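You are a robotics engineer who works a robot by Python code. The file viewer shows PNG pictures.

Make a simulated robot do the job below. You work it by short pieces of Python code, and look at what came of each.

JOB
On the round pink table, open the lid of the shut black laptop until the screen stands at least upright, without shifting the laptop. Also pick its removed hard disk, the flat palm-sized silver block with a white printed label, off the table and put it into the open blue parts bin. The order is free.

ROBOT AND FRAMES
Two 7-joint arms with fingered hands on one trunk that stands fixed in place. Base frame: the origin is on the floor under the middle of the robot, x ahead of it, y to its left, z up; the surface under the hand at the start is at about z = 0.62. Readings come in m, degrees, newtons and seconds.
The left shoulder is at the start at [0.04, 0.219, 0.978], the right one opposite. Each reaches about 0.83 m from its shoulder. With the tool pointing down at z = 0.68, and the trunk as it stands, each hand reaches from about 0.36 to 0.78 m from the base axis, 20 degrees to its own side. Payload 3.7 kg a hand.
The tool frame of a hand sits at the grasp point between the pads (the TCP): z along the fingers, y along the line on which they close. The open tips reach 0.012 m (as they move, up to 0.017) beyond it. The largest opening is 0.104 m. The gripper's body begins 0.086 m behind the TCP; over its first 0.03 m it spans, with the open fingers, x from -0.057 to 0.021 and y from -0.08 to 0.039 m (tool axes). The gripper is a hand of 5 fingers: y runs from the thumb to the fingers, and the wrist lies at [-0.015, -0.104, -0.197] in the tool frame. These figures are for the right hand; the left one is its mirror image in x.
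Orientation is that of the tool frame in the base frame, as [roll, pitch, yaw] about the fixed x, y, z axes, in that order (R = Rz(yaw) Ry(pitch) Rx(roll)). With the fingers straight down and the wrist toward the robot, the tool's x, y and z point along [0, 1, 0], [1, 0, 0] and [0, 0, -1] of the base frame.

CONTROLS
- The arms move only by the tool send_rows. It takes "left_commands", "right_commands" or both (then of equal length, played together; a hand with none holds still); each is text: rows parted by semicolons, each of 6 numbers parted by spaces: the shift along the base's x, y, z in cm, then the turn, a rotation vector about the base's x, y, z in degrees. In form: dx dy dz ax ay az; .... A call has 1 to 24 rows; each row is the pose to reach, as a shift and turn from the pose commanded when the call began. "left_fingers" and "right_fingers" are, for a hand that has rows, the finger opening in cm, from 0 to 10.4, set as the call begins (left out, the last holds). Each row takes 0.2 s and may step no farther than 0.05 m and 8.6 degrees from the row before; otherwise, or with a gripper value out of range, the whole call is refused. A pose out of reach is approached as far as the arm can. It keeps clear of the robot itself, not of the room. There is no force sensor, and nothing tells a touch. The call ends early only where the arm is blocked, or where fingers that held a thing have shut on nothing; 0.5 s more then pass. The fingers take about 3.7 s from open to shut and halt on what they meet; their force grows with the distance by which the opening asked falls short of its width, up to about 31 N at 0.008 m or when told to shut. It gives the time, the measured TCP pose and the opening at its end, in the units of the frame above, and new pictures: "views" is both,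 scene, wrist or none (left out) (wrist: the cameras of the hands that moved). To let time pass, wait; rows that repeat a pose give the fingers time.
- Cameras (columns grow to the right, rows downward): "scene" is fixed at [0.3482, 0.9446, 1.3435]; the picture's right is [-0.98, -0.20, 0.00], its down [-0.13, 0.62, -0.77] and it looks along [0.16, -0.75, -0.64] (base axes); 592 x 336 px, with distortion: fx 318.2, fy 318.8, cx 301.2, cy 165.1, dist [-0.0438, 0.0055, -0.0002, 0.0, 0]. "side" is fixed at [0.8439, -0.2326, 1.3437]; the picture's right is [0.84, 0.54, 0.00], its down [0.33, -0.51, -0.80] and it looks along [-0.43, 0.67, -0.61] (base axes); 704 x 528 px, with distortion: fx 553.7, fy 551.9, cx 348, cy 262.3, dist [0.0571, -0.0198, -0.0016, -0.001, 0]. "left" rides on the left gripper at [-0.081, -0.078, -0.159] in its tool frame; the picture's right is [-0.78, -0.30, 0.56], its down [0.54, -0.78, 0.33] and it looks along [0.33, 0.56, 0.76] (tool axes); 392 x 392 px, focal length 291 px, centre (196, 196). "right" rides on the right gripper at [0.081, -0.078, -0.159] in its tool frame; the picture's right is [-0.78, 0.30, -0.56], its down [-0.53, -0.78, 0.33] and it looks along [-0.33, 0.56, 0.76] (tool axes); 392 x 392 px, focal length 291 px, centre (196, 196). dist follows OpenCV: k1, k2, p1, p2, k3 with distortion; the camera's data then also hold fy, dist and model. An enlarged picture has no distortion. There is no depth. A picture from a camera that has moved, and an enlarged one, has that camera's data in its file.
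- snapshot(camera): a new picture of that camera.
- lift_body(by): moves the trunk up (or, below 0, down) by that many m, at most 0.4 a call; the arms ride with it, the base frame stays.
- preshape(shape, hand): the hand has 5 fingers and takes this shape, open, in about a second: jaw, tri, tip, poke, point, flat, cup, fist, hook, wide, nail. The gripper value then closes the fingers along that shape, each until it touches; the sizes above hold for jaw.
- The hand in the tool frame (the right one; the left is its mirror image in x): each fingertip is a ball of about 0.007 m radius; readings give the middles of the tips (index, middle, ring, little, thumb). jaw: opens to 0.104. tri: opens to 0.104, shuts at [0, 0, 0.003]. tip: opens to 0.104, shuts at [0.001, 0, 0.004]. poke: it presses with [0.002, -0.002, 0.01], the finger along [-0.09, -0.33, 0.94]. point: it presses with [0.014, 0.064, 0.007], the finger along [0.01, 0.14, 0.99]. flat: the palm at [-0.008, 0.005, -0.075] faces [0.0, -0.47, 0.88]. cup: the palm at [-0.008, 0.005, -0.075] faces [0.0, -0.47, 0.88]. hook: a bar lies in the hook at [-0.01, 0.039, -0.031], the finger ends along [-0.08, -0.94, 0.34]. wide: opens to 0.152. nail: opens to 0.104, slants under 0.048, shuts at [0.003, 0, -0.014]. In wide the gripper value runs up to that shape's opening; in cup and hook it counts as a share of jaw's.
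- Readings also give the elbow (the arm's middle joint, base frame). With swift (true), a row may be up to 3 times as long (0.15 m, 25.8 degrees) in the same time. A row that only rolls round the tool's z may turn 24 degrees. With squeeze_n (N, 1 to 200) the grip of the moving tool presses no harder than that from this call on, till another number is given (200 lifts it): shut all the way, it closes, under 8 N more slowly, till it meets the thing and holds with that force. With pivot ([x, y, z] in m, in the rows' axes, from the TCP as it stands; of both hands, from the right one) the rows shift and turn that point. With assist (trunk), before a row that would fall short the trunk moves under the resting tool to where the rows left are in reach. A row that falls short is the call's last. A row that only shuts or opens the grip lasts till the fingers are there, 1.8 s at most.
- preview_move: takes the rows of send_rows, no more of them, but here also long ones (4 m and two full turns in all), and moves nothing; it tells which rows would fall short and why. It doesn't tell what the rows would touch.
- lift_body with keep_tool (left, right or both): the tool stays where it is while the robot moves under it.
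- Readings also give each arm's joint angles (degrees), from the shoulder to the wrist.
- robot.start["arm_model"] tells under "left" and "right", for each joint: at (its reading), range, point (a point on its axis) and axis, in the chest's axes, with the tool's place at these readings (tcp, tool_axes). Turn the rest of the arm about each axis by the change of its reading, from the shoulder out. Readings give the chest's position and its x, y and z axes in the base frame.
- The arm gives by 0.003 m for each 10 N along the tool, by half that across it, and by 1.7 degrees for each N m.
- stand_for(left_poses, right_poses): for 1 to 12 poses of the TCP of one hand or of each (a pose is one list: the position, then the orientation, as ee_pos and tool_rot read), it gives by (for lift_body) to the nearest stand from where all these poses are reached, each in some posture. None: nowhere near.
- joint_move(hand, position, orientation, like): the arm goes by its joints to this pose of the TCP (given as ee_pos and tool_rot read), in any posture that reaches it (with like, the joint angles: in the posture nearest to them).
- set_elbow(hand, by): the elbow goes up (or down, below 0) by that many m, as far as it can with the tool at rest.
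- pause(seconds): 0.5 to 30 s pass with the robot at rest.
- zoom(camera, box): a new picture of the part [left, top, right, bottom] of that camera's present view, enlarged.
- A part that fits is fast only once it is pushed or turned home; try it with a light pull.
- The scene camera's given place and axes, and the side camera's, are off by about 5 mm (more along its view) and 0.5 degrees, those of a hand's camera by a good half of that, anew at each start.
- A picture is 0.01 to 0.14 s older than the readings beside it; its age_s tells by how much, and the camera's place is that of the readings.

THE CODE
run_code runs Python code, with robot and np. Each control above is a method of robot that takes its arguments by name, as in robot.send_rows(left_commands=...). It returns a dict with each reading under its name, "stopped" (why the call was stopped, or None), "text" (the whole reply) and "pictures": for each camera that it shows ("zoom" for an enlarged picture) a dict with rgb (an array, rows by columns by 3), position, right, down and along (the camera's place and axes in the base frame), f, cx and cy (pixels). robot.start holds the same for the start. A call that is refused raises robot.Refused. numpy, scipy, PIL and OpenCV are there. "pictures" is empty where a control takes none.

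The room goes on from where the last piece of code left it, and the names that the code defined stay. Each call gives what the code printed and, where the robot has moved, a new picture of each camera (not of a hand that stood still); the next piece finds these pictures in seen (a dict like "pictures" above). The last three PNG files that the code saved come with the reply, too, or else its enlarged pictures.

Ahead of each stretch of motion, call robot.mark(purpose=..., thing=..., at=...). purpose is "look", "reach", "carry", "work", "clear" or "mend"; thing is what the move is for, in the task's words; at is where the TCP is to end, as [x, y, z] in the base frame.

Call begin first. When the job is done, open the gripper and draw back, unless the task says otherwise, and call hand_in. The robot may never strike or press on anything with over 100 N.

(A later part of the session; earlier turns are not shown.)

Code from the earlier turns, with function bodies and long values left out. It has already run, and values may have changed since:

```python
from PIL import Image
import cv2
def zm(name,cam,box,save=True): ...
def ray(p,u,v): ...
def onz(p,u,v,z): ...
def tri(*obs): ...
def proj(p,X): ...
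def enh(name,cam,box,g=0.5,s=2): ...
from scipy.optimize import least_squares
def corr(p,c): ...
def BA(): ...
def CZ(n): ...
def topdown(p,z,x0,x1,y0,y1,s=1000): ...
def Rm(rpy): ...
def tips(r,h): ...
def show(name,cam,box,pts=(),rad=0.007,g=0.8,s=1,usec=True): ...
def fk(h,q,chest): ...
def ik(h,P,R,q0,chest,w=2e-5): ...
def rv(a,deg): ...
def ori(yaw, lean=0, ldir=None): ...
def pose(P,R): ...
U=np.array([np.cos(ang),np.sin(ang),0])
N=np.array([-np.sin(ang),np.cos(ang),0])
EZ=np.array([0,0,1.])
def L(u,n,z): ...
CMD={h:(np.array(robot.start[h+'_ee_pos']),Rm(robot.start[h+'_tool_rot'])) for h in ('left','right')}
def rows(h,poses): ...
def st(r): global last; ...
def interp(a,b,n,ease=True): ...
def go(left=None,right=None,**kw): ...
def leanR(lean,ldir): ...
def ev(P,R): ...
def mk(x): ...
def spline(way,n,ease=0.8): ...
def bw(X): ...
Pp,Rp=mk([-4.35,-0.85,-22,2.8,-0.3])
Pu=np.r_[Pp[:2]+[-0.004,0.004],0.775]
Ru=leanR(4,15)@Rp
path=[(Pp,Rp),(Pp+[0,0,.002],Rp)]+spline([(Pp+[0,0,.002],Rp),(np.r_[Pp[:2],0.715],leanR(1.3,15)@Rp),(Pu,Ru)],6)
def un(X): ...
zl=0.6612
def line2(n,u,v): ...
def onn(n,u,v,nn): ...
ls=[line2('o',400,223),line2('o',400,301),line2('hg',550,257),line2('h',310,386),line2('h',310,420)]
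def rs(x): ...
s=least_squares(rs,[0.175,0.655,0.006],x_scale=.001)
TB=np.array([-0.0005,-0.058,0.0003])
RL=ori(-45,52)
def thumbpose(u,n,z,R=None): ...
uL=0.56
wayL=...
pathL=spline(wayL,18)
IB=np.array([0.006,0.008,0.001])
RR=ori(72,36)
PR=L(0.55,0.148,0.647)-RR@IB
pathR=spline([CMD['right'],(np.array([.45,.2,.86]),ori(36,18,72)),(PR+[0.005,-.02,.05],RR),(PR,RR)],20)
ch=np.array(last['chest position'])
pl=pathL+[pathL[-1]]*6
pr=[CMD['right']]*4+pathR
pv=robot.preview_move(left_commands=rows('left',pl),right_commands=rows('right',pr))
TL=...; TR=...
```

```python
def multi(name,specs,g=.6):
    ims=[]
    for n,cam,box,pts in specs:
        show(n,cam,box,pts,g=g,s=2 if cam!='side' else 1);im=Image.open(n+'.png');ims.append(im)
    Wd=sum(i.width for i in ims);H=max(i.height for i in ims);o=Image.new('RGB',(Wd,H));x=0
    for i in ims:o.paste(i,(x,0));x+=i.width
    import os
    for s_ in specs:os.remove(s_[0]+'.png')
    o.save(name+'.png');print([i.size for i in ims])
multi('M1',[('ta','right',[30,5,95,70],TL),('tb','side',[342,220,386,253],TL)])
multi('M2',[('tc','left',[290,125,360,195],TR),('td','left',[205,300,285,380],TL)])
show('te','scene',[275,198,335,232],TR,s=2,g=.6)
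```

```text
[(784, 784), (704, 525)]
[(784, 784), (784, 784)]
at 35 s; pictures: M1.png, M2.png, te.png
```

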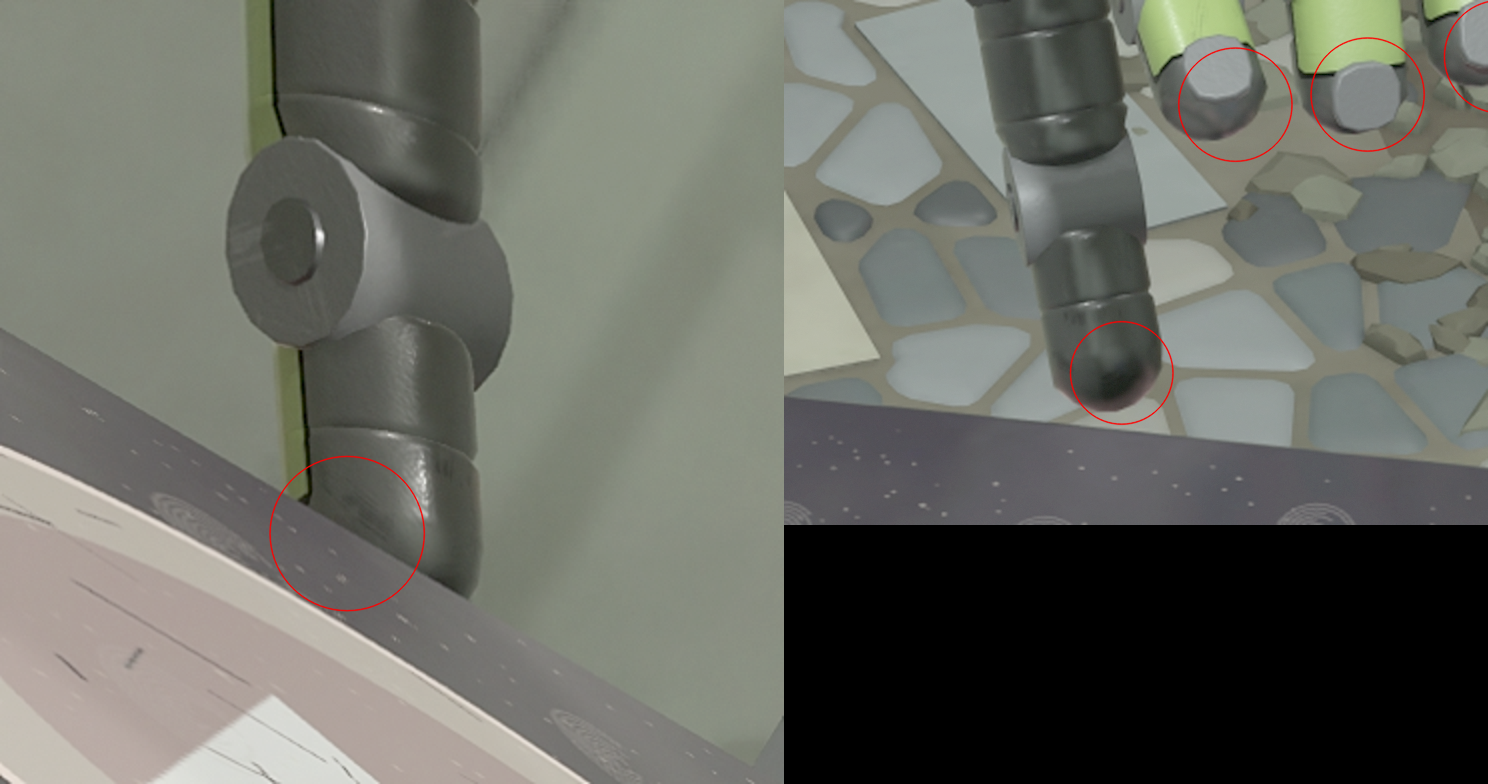

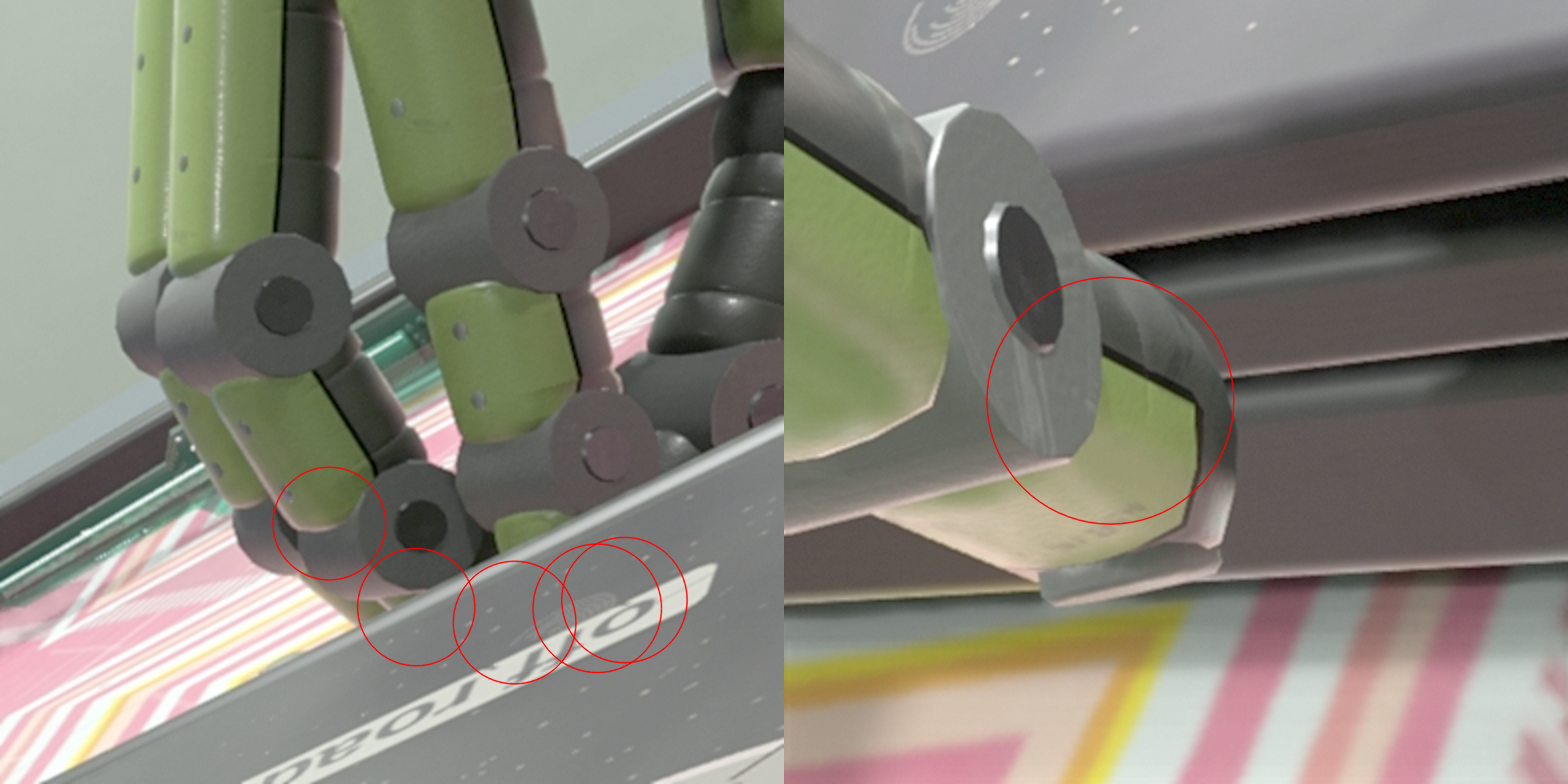

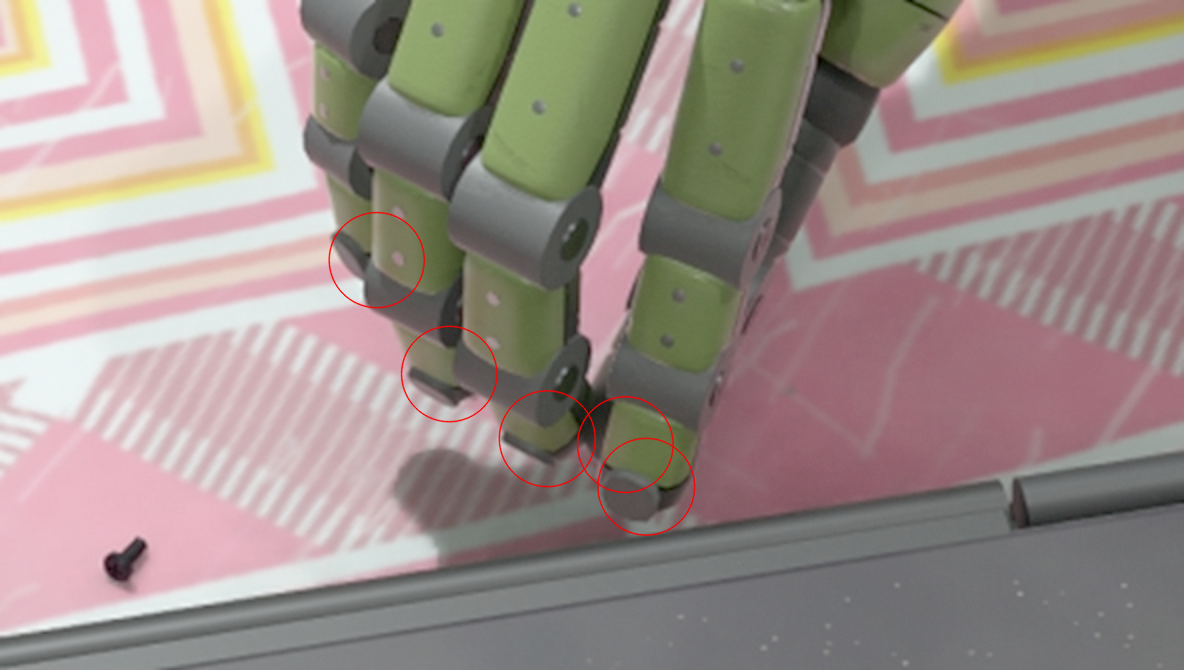

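```python
X,e=tri((CZ('ta'),393,540),(CZ('tb'),322,357),(CZ('td'),311,408));print('ball',un(X),e)
X,e=tri((CZ('tb'),322,357),(CZ('td'),311,408));print('ball2',un(X),e)
for n,b,ed in [('ta',(393,540),[(0,329),(700,733)]),('tb',(322,357),[(100,409),(600,457)]),('td',(311,408),[(400,133),(700,75),(400,241),(700,196),(480,284),(640,250),(480,371)])]:
    print(n,un(CZ(n)['position']),'ball ray at n=.416',onn(n,*b,0.416),'slope',np.degrees(np.arctan2(*line2(n,*b)[1][::-1])),'at .394',onn(n,*b,0.394))
    for uv in ed:print('   ',uv,onn(n,*uv,0.394))
for nm,o in {'PIP':[('tc',549,219),('w3',594,192),('te',766,236)],'DIP':[('tc',606,455),('w3',488,303),('te',716,388)],'ball':[('w3',460,385),('te',648,470)],'gap':[('w3',203,116),('te',1015,527),('o',563,213)]}.items():
    X,e=tri(*[(CZ(n),u,v) for n,u,v in o]);print(nm,un(X),e)
for uv in [(100,205),(100,262),(100,358),(350,283),(350,235)]:print(uv,onn('w3',*uv,0.1695))
ls=[line2('o',400,301),line2('te',1100,466),line2('w3',100,205),line2('w3',100,119),line2('o',400,223)]
s=least_squares(rs,[0.175,0.655,0.006],x_scale=.001);print('barrel',s.x,s.fun)
print(robot.preview_move(left_commands='0 0 0 0 0 0',right_commands='0 0 0 0 0 0')['text'])
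```

```text
ball [0.5613 0.4152 0.6556] [0.0029, 0.0027, 0.0016]
ball2 [0.5589 0.4176 0.6554] [0.0006, 0.0006]
ta [0.3888 0.0757 0.7243] ball ray at n=.416 [0.5649 0.416  0.6556] slope -11.425687341766736 at .394 [0.5536 0.394  0.66  ]
    (0, 329) [0.5207 0.394  0.6587]
    (700, 733) [0.5856 0.394  0.659 ]
tb [ 0.6812 -0.5528  1.3473] ball ray at n=.416 [0.5587 0.416  0.656 ] slope -35.50755603436241 at .394 [0.5615 0.394  0.6717]
    (100, 409) [0.5315 0.394  0.6596]
    (600, 457) [0.5993 0.394  0.6598]
td [0.4355 0.5177 0.7379] ball ray at n=.416 [0.5616 0.416  0.6542] slope -140.5596645958898 at .394 [0.5889 0.394  0.6361]
    (400, 133) [0.5658 0.394  0.6552]
    (700, 75) [0.5424 0.394  0.655 ]
    (400, 241) [0.5717 0.394  0.6476]
    (700, 196) [0.5479 0.394  0.6472]
    (480, 284) [0.5678 0.394  0.6436]
    (640, 250) [0.5545 0.394  0.6442]
    (480, 371) [0.5726 0.394  0.6373]
PIP [0.5308 0.1425 0.6831] [0.0027, 0.0018, 0.0014]
DIP [0.5385 0.1474 0.6586] [0.0025, 0.002, 0.0011]
ball [0.5479 0.1467 0.6444] [0.0006, 0.0006]
gap [0.5037 0.1802 0.6605] [0.0016, 0.0011, 0.0008]
(100, 205) [0.489  0.1695 0.6511]
(100, 262) [0.4949 0.1695 0.6423]
(100, 358) [0.5062 0.1695 0.6254]
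(350, 283) [0.5434 0.1695 0.6426]
(350, 235) [0.5348 0.1695 0.6519]
barrel [0.1746 0.6541 0.0051] [-0.0004  0.0001  0.0003 -0.0005  0.0005]
every row is in reach
left fingertips at the last pose, as now bent (base frame): [[0.395, 0.551, 0.746], [0.408, 0.562, 0.747], [0.419, 0.575, 0.749], [0.417, 0.598, 0.759], [0.347, 0.607, 0.654]]
right fingertips at the last pose, as now bent (base frame): [[0.443, 0.353, 0.643], [0.459, 0.346, 0.642], [0.474, 0.341, 0.646], [0.488, 0.33, 0.657], [0.448, 0.343, 0.639]]
at 37 s; pictures: scene, side
```

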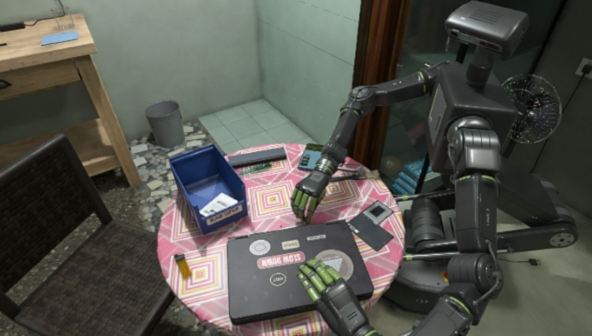

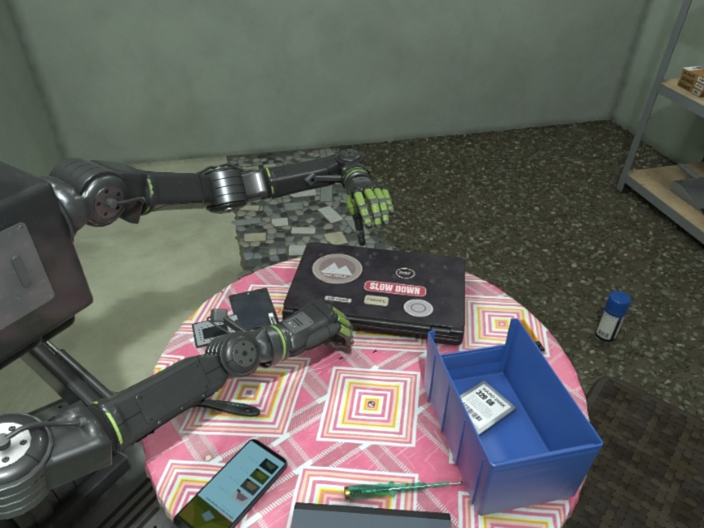

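```python
ref_scene=robot.zoom(camera='scene',box=[215,225,315,336])['pictures']['zoom'];ref_side=robot.zoom(camera='side',box=[380,240,500,350])['pictures']['zoom']
L0=CMD['left'];R0c=CMD['right'];st0=last
B0=np.array([0.4146,0.6576])   # thumb ball (n,z) at L0
def lp(n,z):return (L0[0]+N*(n-B0[0])+EZ*(z-B0[1]),L0[1])
def rp(dn,dz=0.003):return (R0c[0]+N*dn+EZ*dz,R0c[1])
pl=[lp(0.409,0.655),lp(0.403,0.654),lp(0.399,0.654),lp(0.396,0.654)];pr=[rp(0.008),rp(0.0145),rp(0.017),rp(0.019)]
robot.mark(purpose='reach',thing='lid of the black laptop',at=[float(x) for x in pl[-1][0]])
go(left=pl,right=pr)
def rep():
    for h,i in (('left',4),('right',0)):
        print(h,'tcp moved',un(np.array(last[h+'_ee_pos'])-st0[h+'_ee_pos'])*1000,'tip moved',un(tips(last,h)[i]-tips(st0,h)[i])*1000,'cmd',un(CMD[h][0]-(L0 if h=='left' else R0c)[0])*1000)
rep()
now=robot.zoom(camera='side',box=[380,240,500,350])['pictures']['zoom']
g=lambda p:cv2.cvtColor(p['rgb'],cv2.COLOR_RGB2GRAY).astype(np.float32)
print('lid shift px',cv2.phaseCorrelate(g(ref_side)[100:380,40:400],g(now)[100:380,40:400]))
multi('M1',[('ta','right',[30,5,105,80],[]),('td','left',[190,280,300,390],[])])
multi('M2',[('tc','right',[120,170,240,290],[]),('tb','side',[342,220,386,253],[])])
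show('te','scene',[275,198,335,232],[],s=2,g=.6)
```

```text
left cmd [0.3797 0.5648 0.6993] err mm [0.9707 0.2556 0.6107] deg [0.07 0.07 0.1 ]
right cmd [0.4413 0.3639 0.6461] err mm [ 1.0834 -2.8925  1.2933] deg [ 0.03  0.1  -0.  ]
t 40.2 stopped None
left [0.3807, 0.5651, 0.6999] [128.1, 0.0, 45.1] 0.1 q [-4.0, 62.0, 34.9, 54.8, 139.0, -92.1, -84.8] elbow [0.0469, 0.504, 0.7301] 
  tips [[-0.0055, 0.0584, 0.0032], [0.0111, 0.059, 0.0041], [0.0286, 0.0595, 0.0014], [0.0433, 0.0578, -0.0188], [0.0025, -0.0618, 0.0002]]
right [0.4424, 0.361, 0.6474] [144.0, -0.1, 162.0] 0.0 q [74.1, -14.5, -93.8, 65.4, -143.1, 14.0, -139.1] elbow [0.3277, -0.1191, 0.7847] 
  tips [[0.0065, 0.0028, 0.0039], [-0.0104, 0.0022, 0.0036], [-0.0273, 0.0039, 0.0], [-0.0427, 0.0059, -0.0121], [-0.0007, -0.0058, 0.002]]
chest [0.0007, 0.0024, 0.8658]
left tcp moved [  0.5977 -16.1803  -2.6   ] tip moved [  1.9195 -12.7696  -2.9224] cmd [  0.  -18.6  -3.6]
right tcp moved [-0.0515 15.1795  4.9   ] tip moved [-0.263  14.6262  4.4882] cmd [ 0. 19.  3.]
lid shift px ((-0.004723758923461219, 0.0014472357445356465), 0.9995172072339941)
[(784, 784), (784, 784)]
[(784, 784), (704, 525)]
at 40 s; pictures: scene, right, left, side, M1.png, M2.png, te.png
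```

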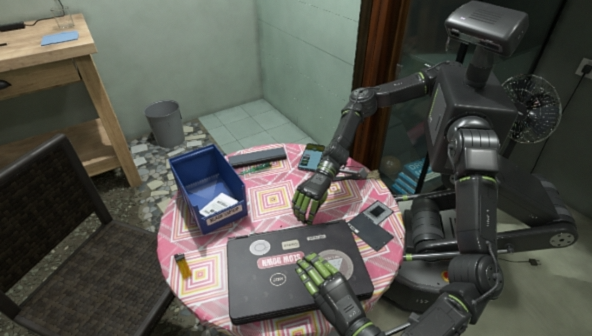

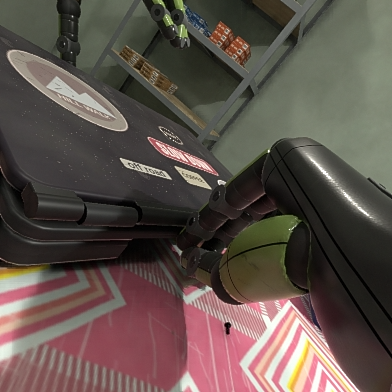

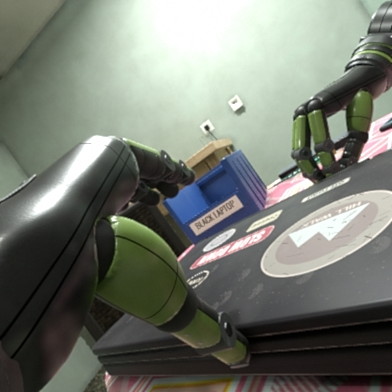

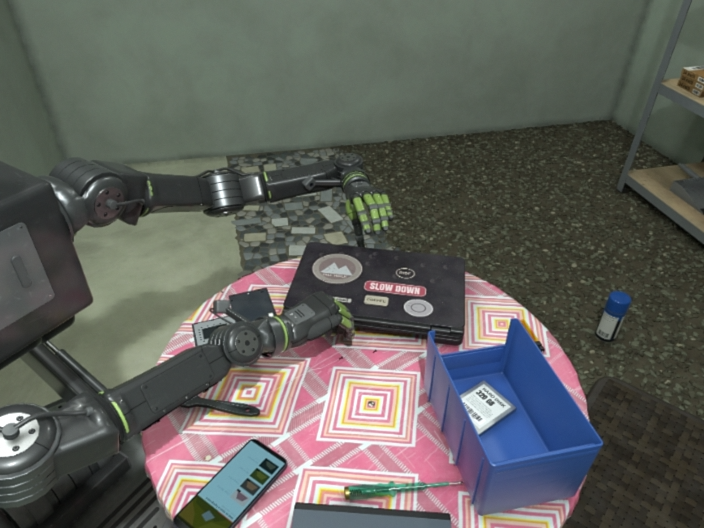

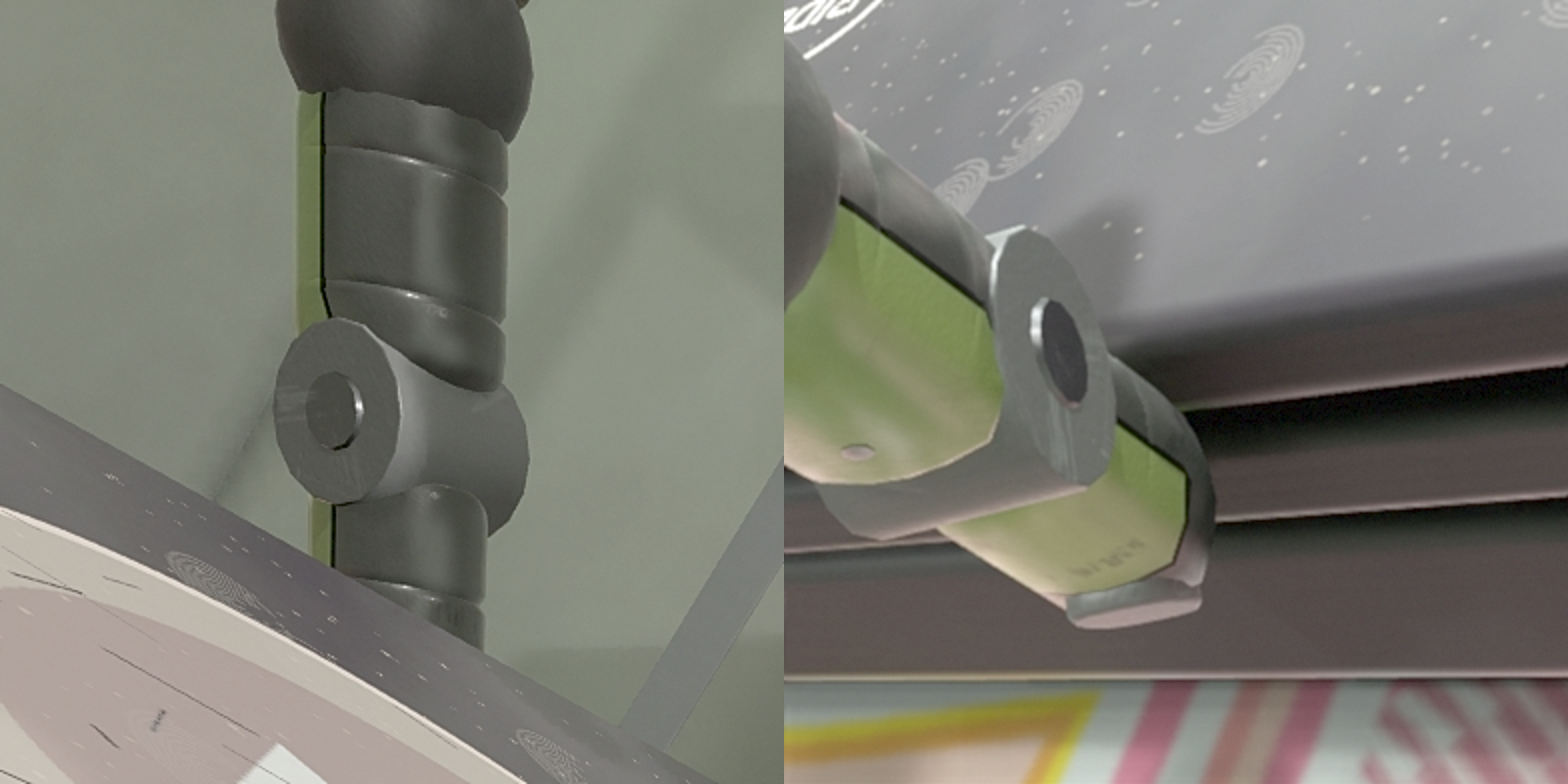

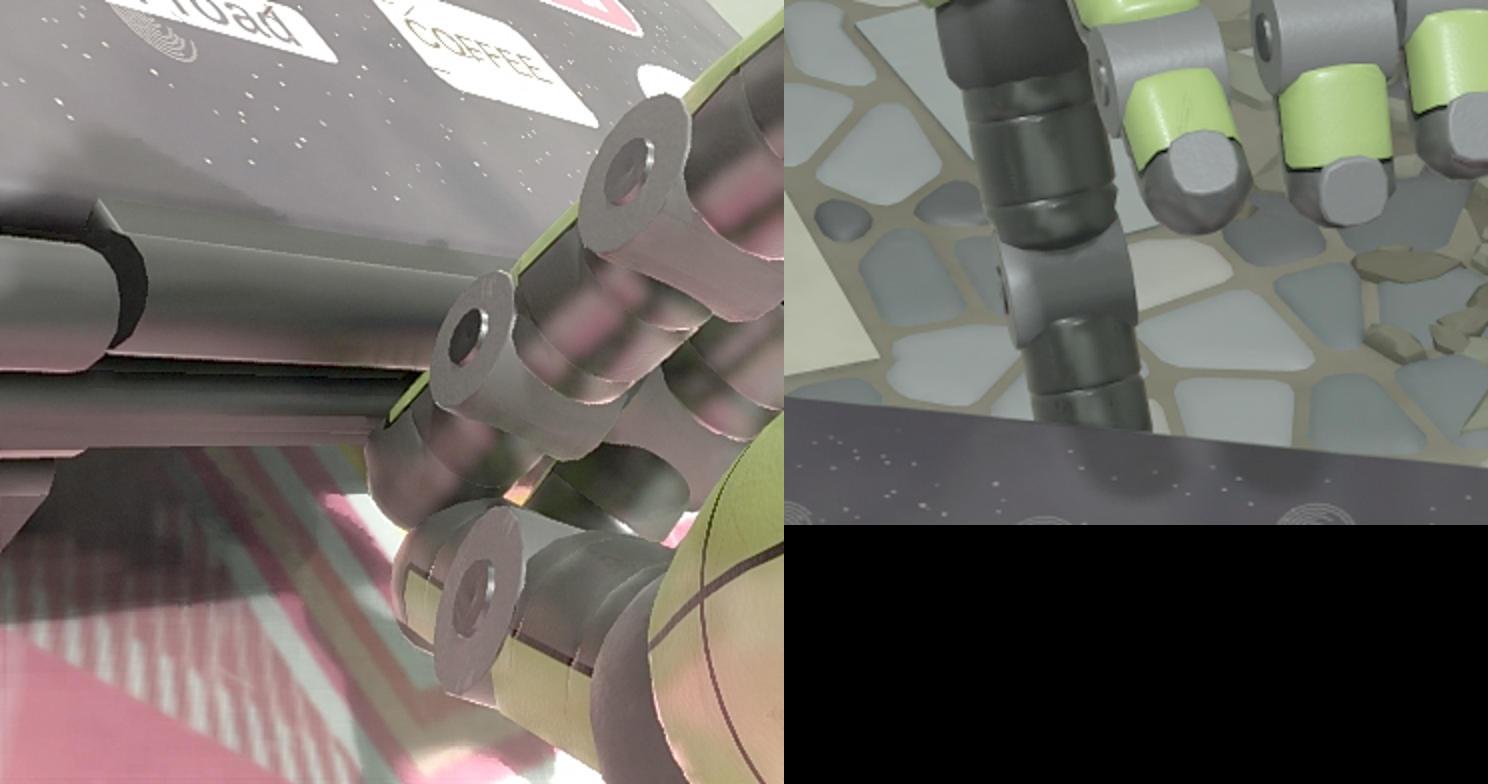

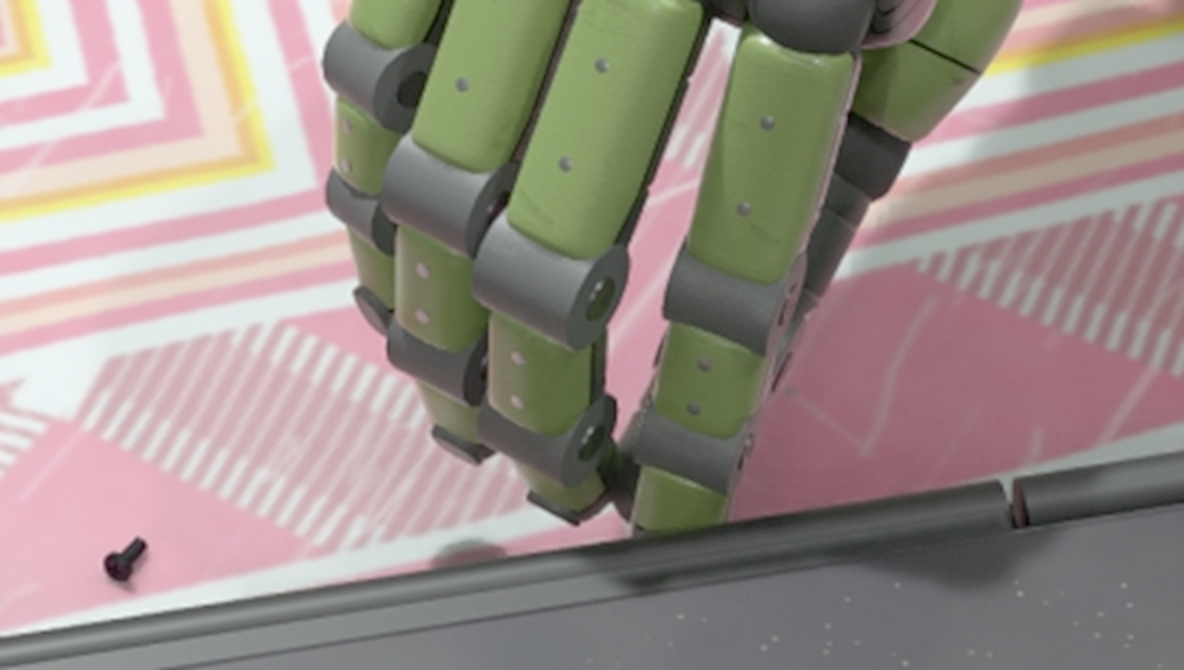

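```python
H=np.array([0.1745,0.655])
robot.mark(purpose='work',thing='lid of the black laptop',at=[float(x) for x in lp(0.15,0.865)[0]])
go(left=[lp(0.3935,0.6555),lp(0.3925,0.660),lp(0.392,0.666),lp(0.3915,0.674)])
rep()
multi('M1',[('ta','right',[20,0,130,110],[]),('td','left',[190,280,300,390],[])])
show('te','scene',[215,225,385,336],[],s=2,g=.6)
```

```text
left cmd [0.3815 0.5607 0.7193] err mm [ 0.0763 -0.4176  0.7107] deg [-0.14 -0.14  0.  ]
t 41.5 stopped None
left [0.3816, 0.5603, 0.72] [127.8, 0.0, 45.0] 0.0981 q [-5.7, 62.2, 37.7, 58.8, 139.0, -90.4, -81.3] elbow [0.0434, 0.5049, 0.7289] 
  tips [[-0.0055, 0.0584, 0.0032], [0.0111, 0.059, 0.0041], [0.0286, 0.0595, 0.0014], [0.0433, 0.0578, -0.0188], [-0.0029, -0.0548, 0.0041]]
right [0.4423, 0.3607, 0.6472] [144.1, -0.1, 161.8] 0.0 q [74.0, -14.5, -93.7, 65.4, -143.2, 14.0, -139.1] elbow [0.3297, -0.1246, 0.7816] 
  tips [[0.0071, 0.0037, 0.0033], [-0.0104, 0.0022, 0.0036], [-0.0273, 0.0039, 0.0], [-0.0427, 0.0059, -0.0121], [-0.0007, -0.0063, 0.0007]]
chest [0.0009, 0.0022, 0.8658]
left tcp moved [ -0.491  -20.9411  17.5   ] tip moved [ -1.3346 -26.5862  20.1202] cmd [ -0.  -23.1  16.4]
right tcp moved [-0.2628 14.9443  4.7   ] tip moved [-0.6449 15.075   5.2951] cmd [ 0. 19.  3.]
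[(784, 784), (784, 784)]
at 42 s; pictures: scene, left, side, M1.png, te.png
```

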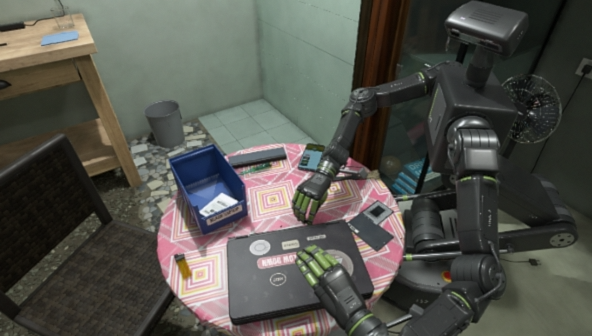

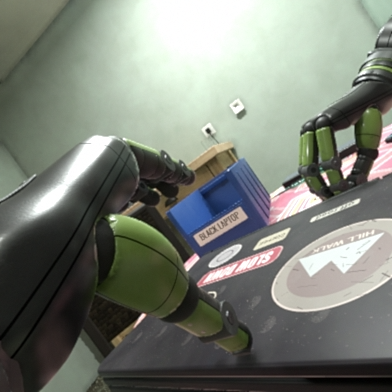

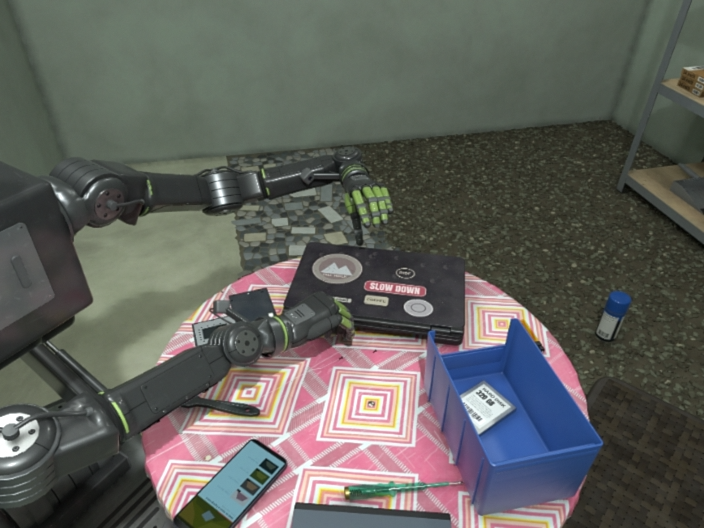

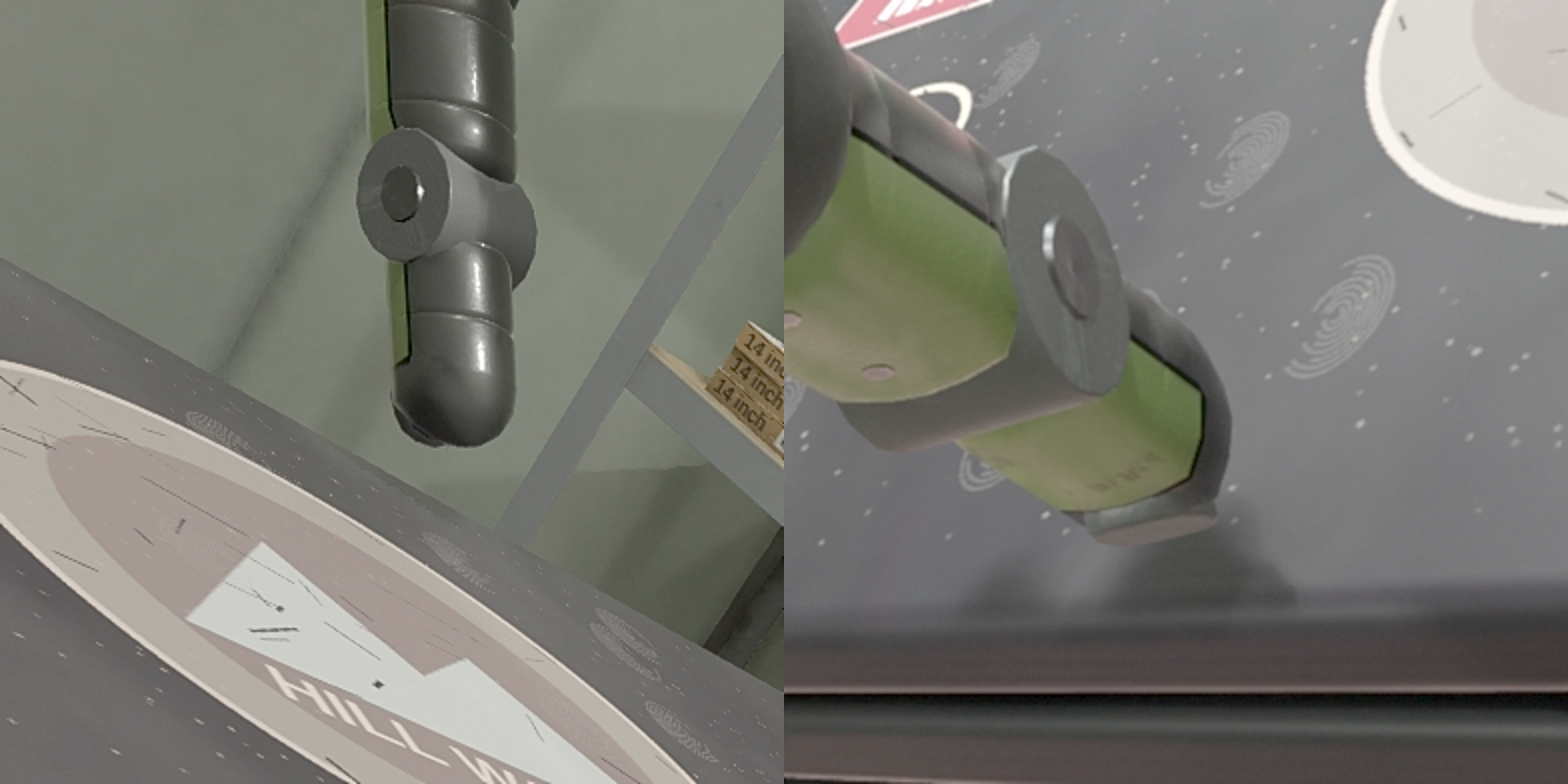

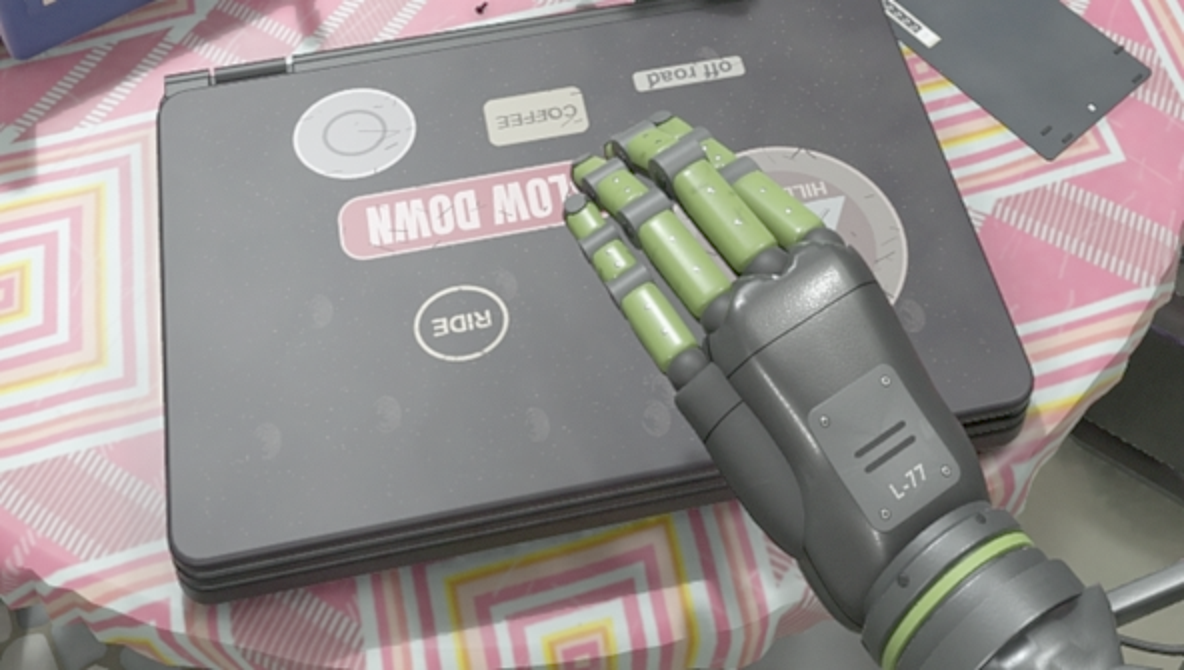

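```python
def shift():
    now=robot.zoom(camera='side',box=[380,240,500,350])['pictures']['zoom']
    print('lid shift px (0.35 mm each)',np.round(cv2.phaseCorrelate(g(ref_side)[100:380,40:400],g(now)[100:380,40:400])[0],2))
shift()
free_ref=robot.zoom(camera='side',box=[330,160,410,250])['pictures']['zoom'];free_st=last
pl=[lp(0.405,0.672),lp(0.413,0.662),lp(0.410,0.6535),lp(0.401,0.652),lp(0.394,0.652),lp(0.389,0.6525),lp(0.3855,0.653)]
robot.mark(purpose='mend',thing='lid of the black laptop',at=[float(x) for x in pl[-1][0]])
go(left=pl)
rep();shift()
multi('M1',[('ta','right',[30,5,105,80],[]),('td','left',[190,280,300,390],[])])
multi('M2',[('tc','right',[120,170,240,290],[]),('tb','side',[342,220,386,253],[])])
```

```text
lid shift px (0.35 mm each) [-0.01 -0.01]
left cmd [0.3839 0.5552 0.6983] err mm [-3.1161  4.7848  1.7107] deg [0.78 0.35 0.2 ]
t 43.7 stopped None
left [0.3808, 0.56, 0.7] [128.8, -0.3, 45.2] 0.0961 q [-5.7, 61.8, 35.4, 57.5, 138.9, -90.3, -84.2] elbow [0.043, 0.5037, 0.724] 
  tips [[-0.0055, 0.0584, 0.0032], [0.0111, 0.059, 0.0041], [0.0286, 0.0595, 0.0014], [0.0433, 0.0578, -0.0188], [0.0039, -0.0664, -0.0002]]
right [0.4425, 0.3618, 0.6471] [144.1, 0.0, 161.8] 0.0 q [74.1, -14.5, -93.7, 65.3, -143.2, 14.0, -139.1] elbow [0.3308, -0.1196, 0.7842] 
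  tips [[0.0071, 0.0004, 0.0027], [-0.0104, 0.0022, 0.0036], [-0.0273, 0.0039, 0.0], [-0.0427, 0.0059, -0.0121], [-0.0009, -0.0071, 0.0018]]
chest [-0.0012, 0.003, 0.8674]
left tcp moved [ -1.3442 -20.8972  -2.5   ] tip moved [  0.066  -13.3708  -5.668 ] cmd [  0.  -29.1  -4.6]
right tcp moved [ 0.3593 15.8733  4.6   ] tip moved [-2.0345 13.7449  3.7337] cmd [ 0. 19.  3.]
lid shift px (0.35 mm each) [-0.03  0.13]
[(784, 784), (784, 784)]
[(784, 784), (704, 525)]
at 44 s; pictures: scene, left, side, M1.png, M2.png
```

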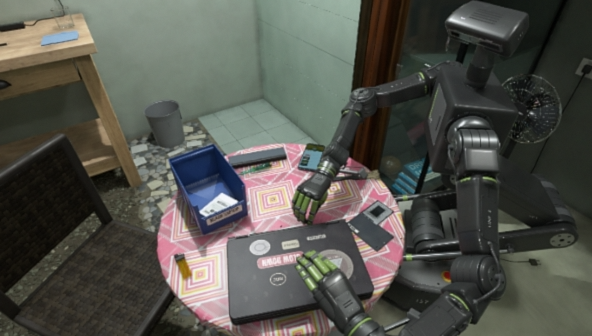

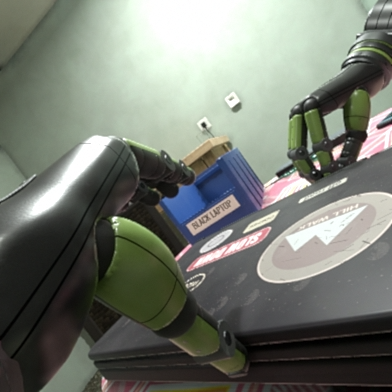

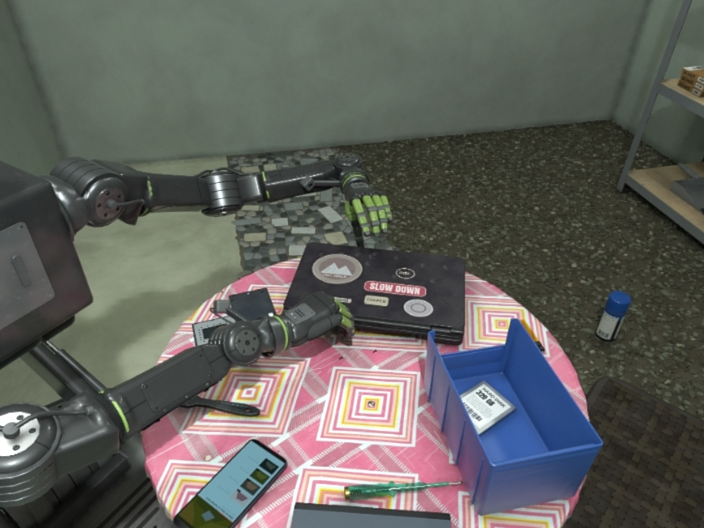

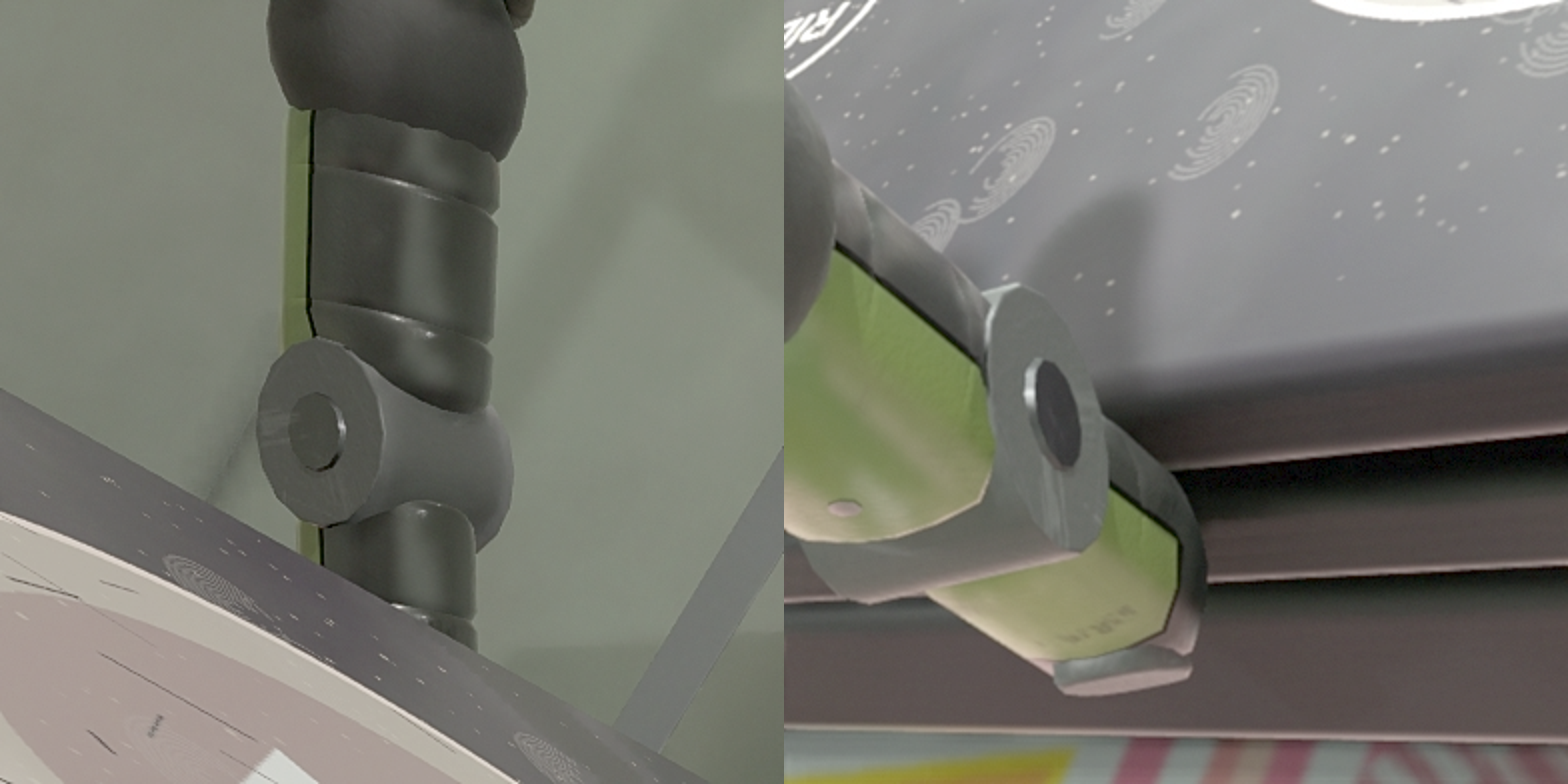

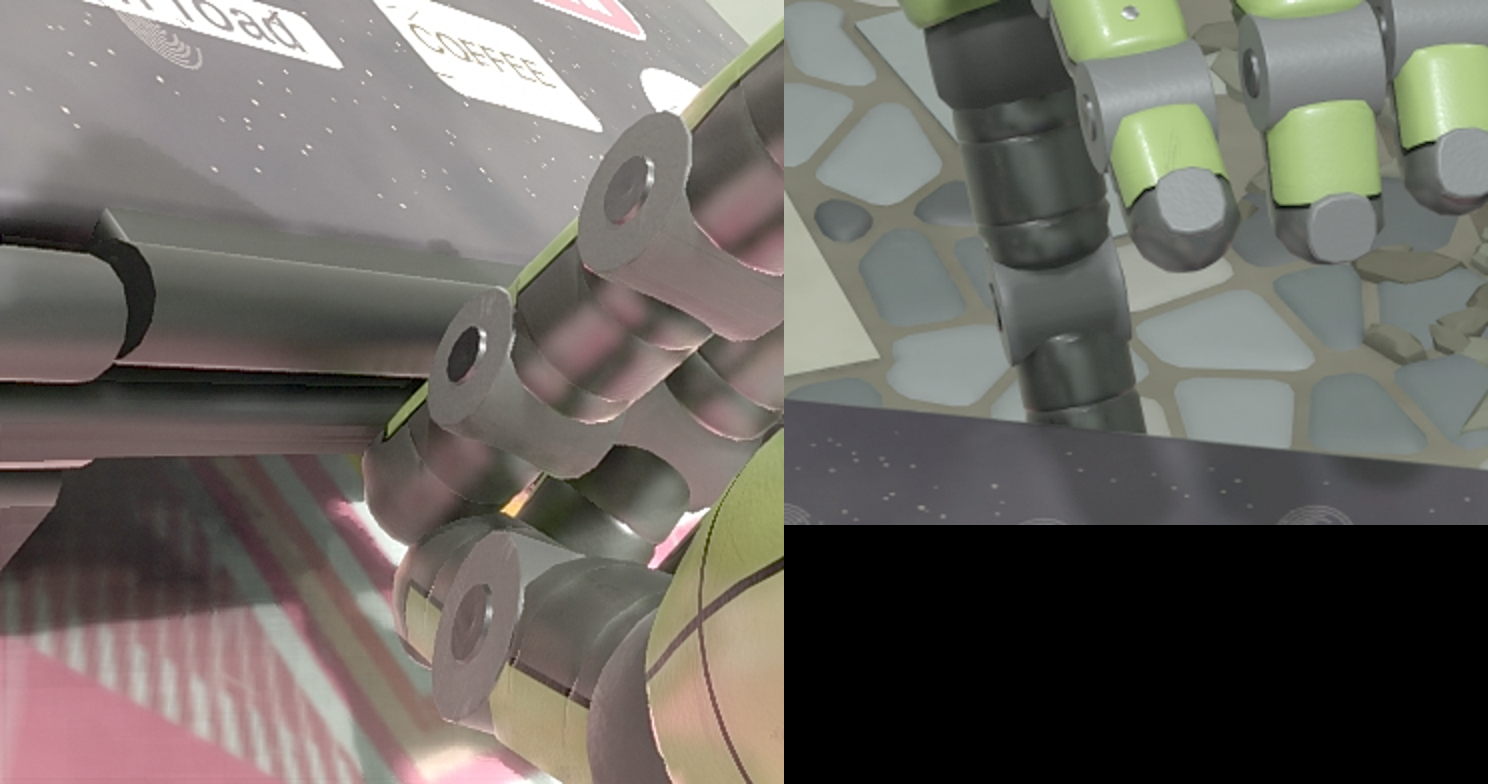

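```python
robot.mark(purpose='work',thing='lid of the black laptop',at=[float(x) for x in lp(0.15,0.865)[0]])
go(left=[lp(0.385,0.656),lp(0.3845,0.660)])
rep();shift()
multi('M1',[('ta','right',[30,5,105,80],[]),('td','left',[190,280,300,390],[])])
multi('M2',[('tc','right',[120,170,240,290],[]),('tb','side',[342,220,386,253],[])])
show('te','scene',[215,303,263,330],[],s=2,g=.5)
```

```text
left cmd [0.3843 0.5543 0.7053] err mm [ 0.0851  4.7018 -3.6893] deg [ 0.71  0.42 -0.1 ]
t 45.0 stopped None
left [0.3844, 0.559, 0.7016] [128.8, -0.2, 44.9] 0.1019 q [-5.7, 61.7, 36.0, 58.2, 138.8, -90.1, -83.6] elbow [0.043, 0.5037, 0.724] 
  tips [[-0.0055, 0.0584, 0.0032], [0.0111, 0.059, 0.0041], [0.0286, 0.0595, 0.0014], [0.0433, 0.0578, -0.0188], [0.0014, -0.0674, -0.0011]]
right [0.4442, 0.3613, 0.648] [144.1, -0.1, 161.8] 0.0 q [74.2, -14.3, -93.7, 65.5, -143.1, 13.9, -139.1] elbow [0.3297, -0.1207, 0.7812] 
  tips [[0.0066, 0.0002, 0.0029], [-0.0104, 0.0022, 0.0036], [-0.0273, 0.0039, 0.0], [-0.0427, 0.0059, -0.0121], [-0.0025, -0.0083, 0.0023]]
chest [0.0006, 0.0045, 0.866]
left tcp moved [  1.5584 -23.2498  -0.9   ] tip moved [  0.2848 -15.3717  -4.2993] cmd [ -0.  -30.1   2.4]
right tcp moved [ 1.7189 14.7369  5.5   ] tip moved [-0.3342 12.245   4.3659] cmd [ 0. 19.  3.]
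lid shift px (0.35 mm each) [-0.96  2.93]
[(784, 784), (784, 784)]
[(784, 784), (704, 525)]
at 45 s; pictures: scene, left, side, M1.png, M2.png, te.png
```

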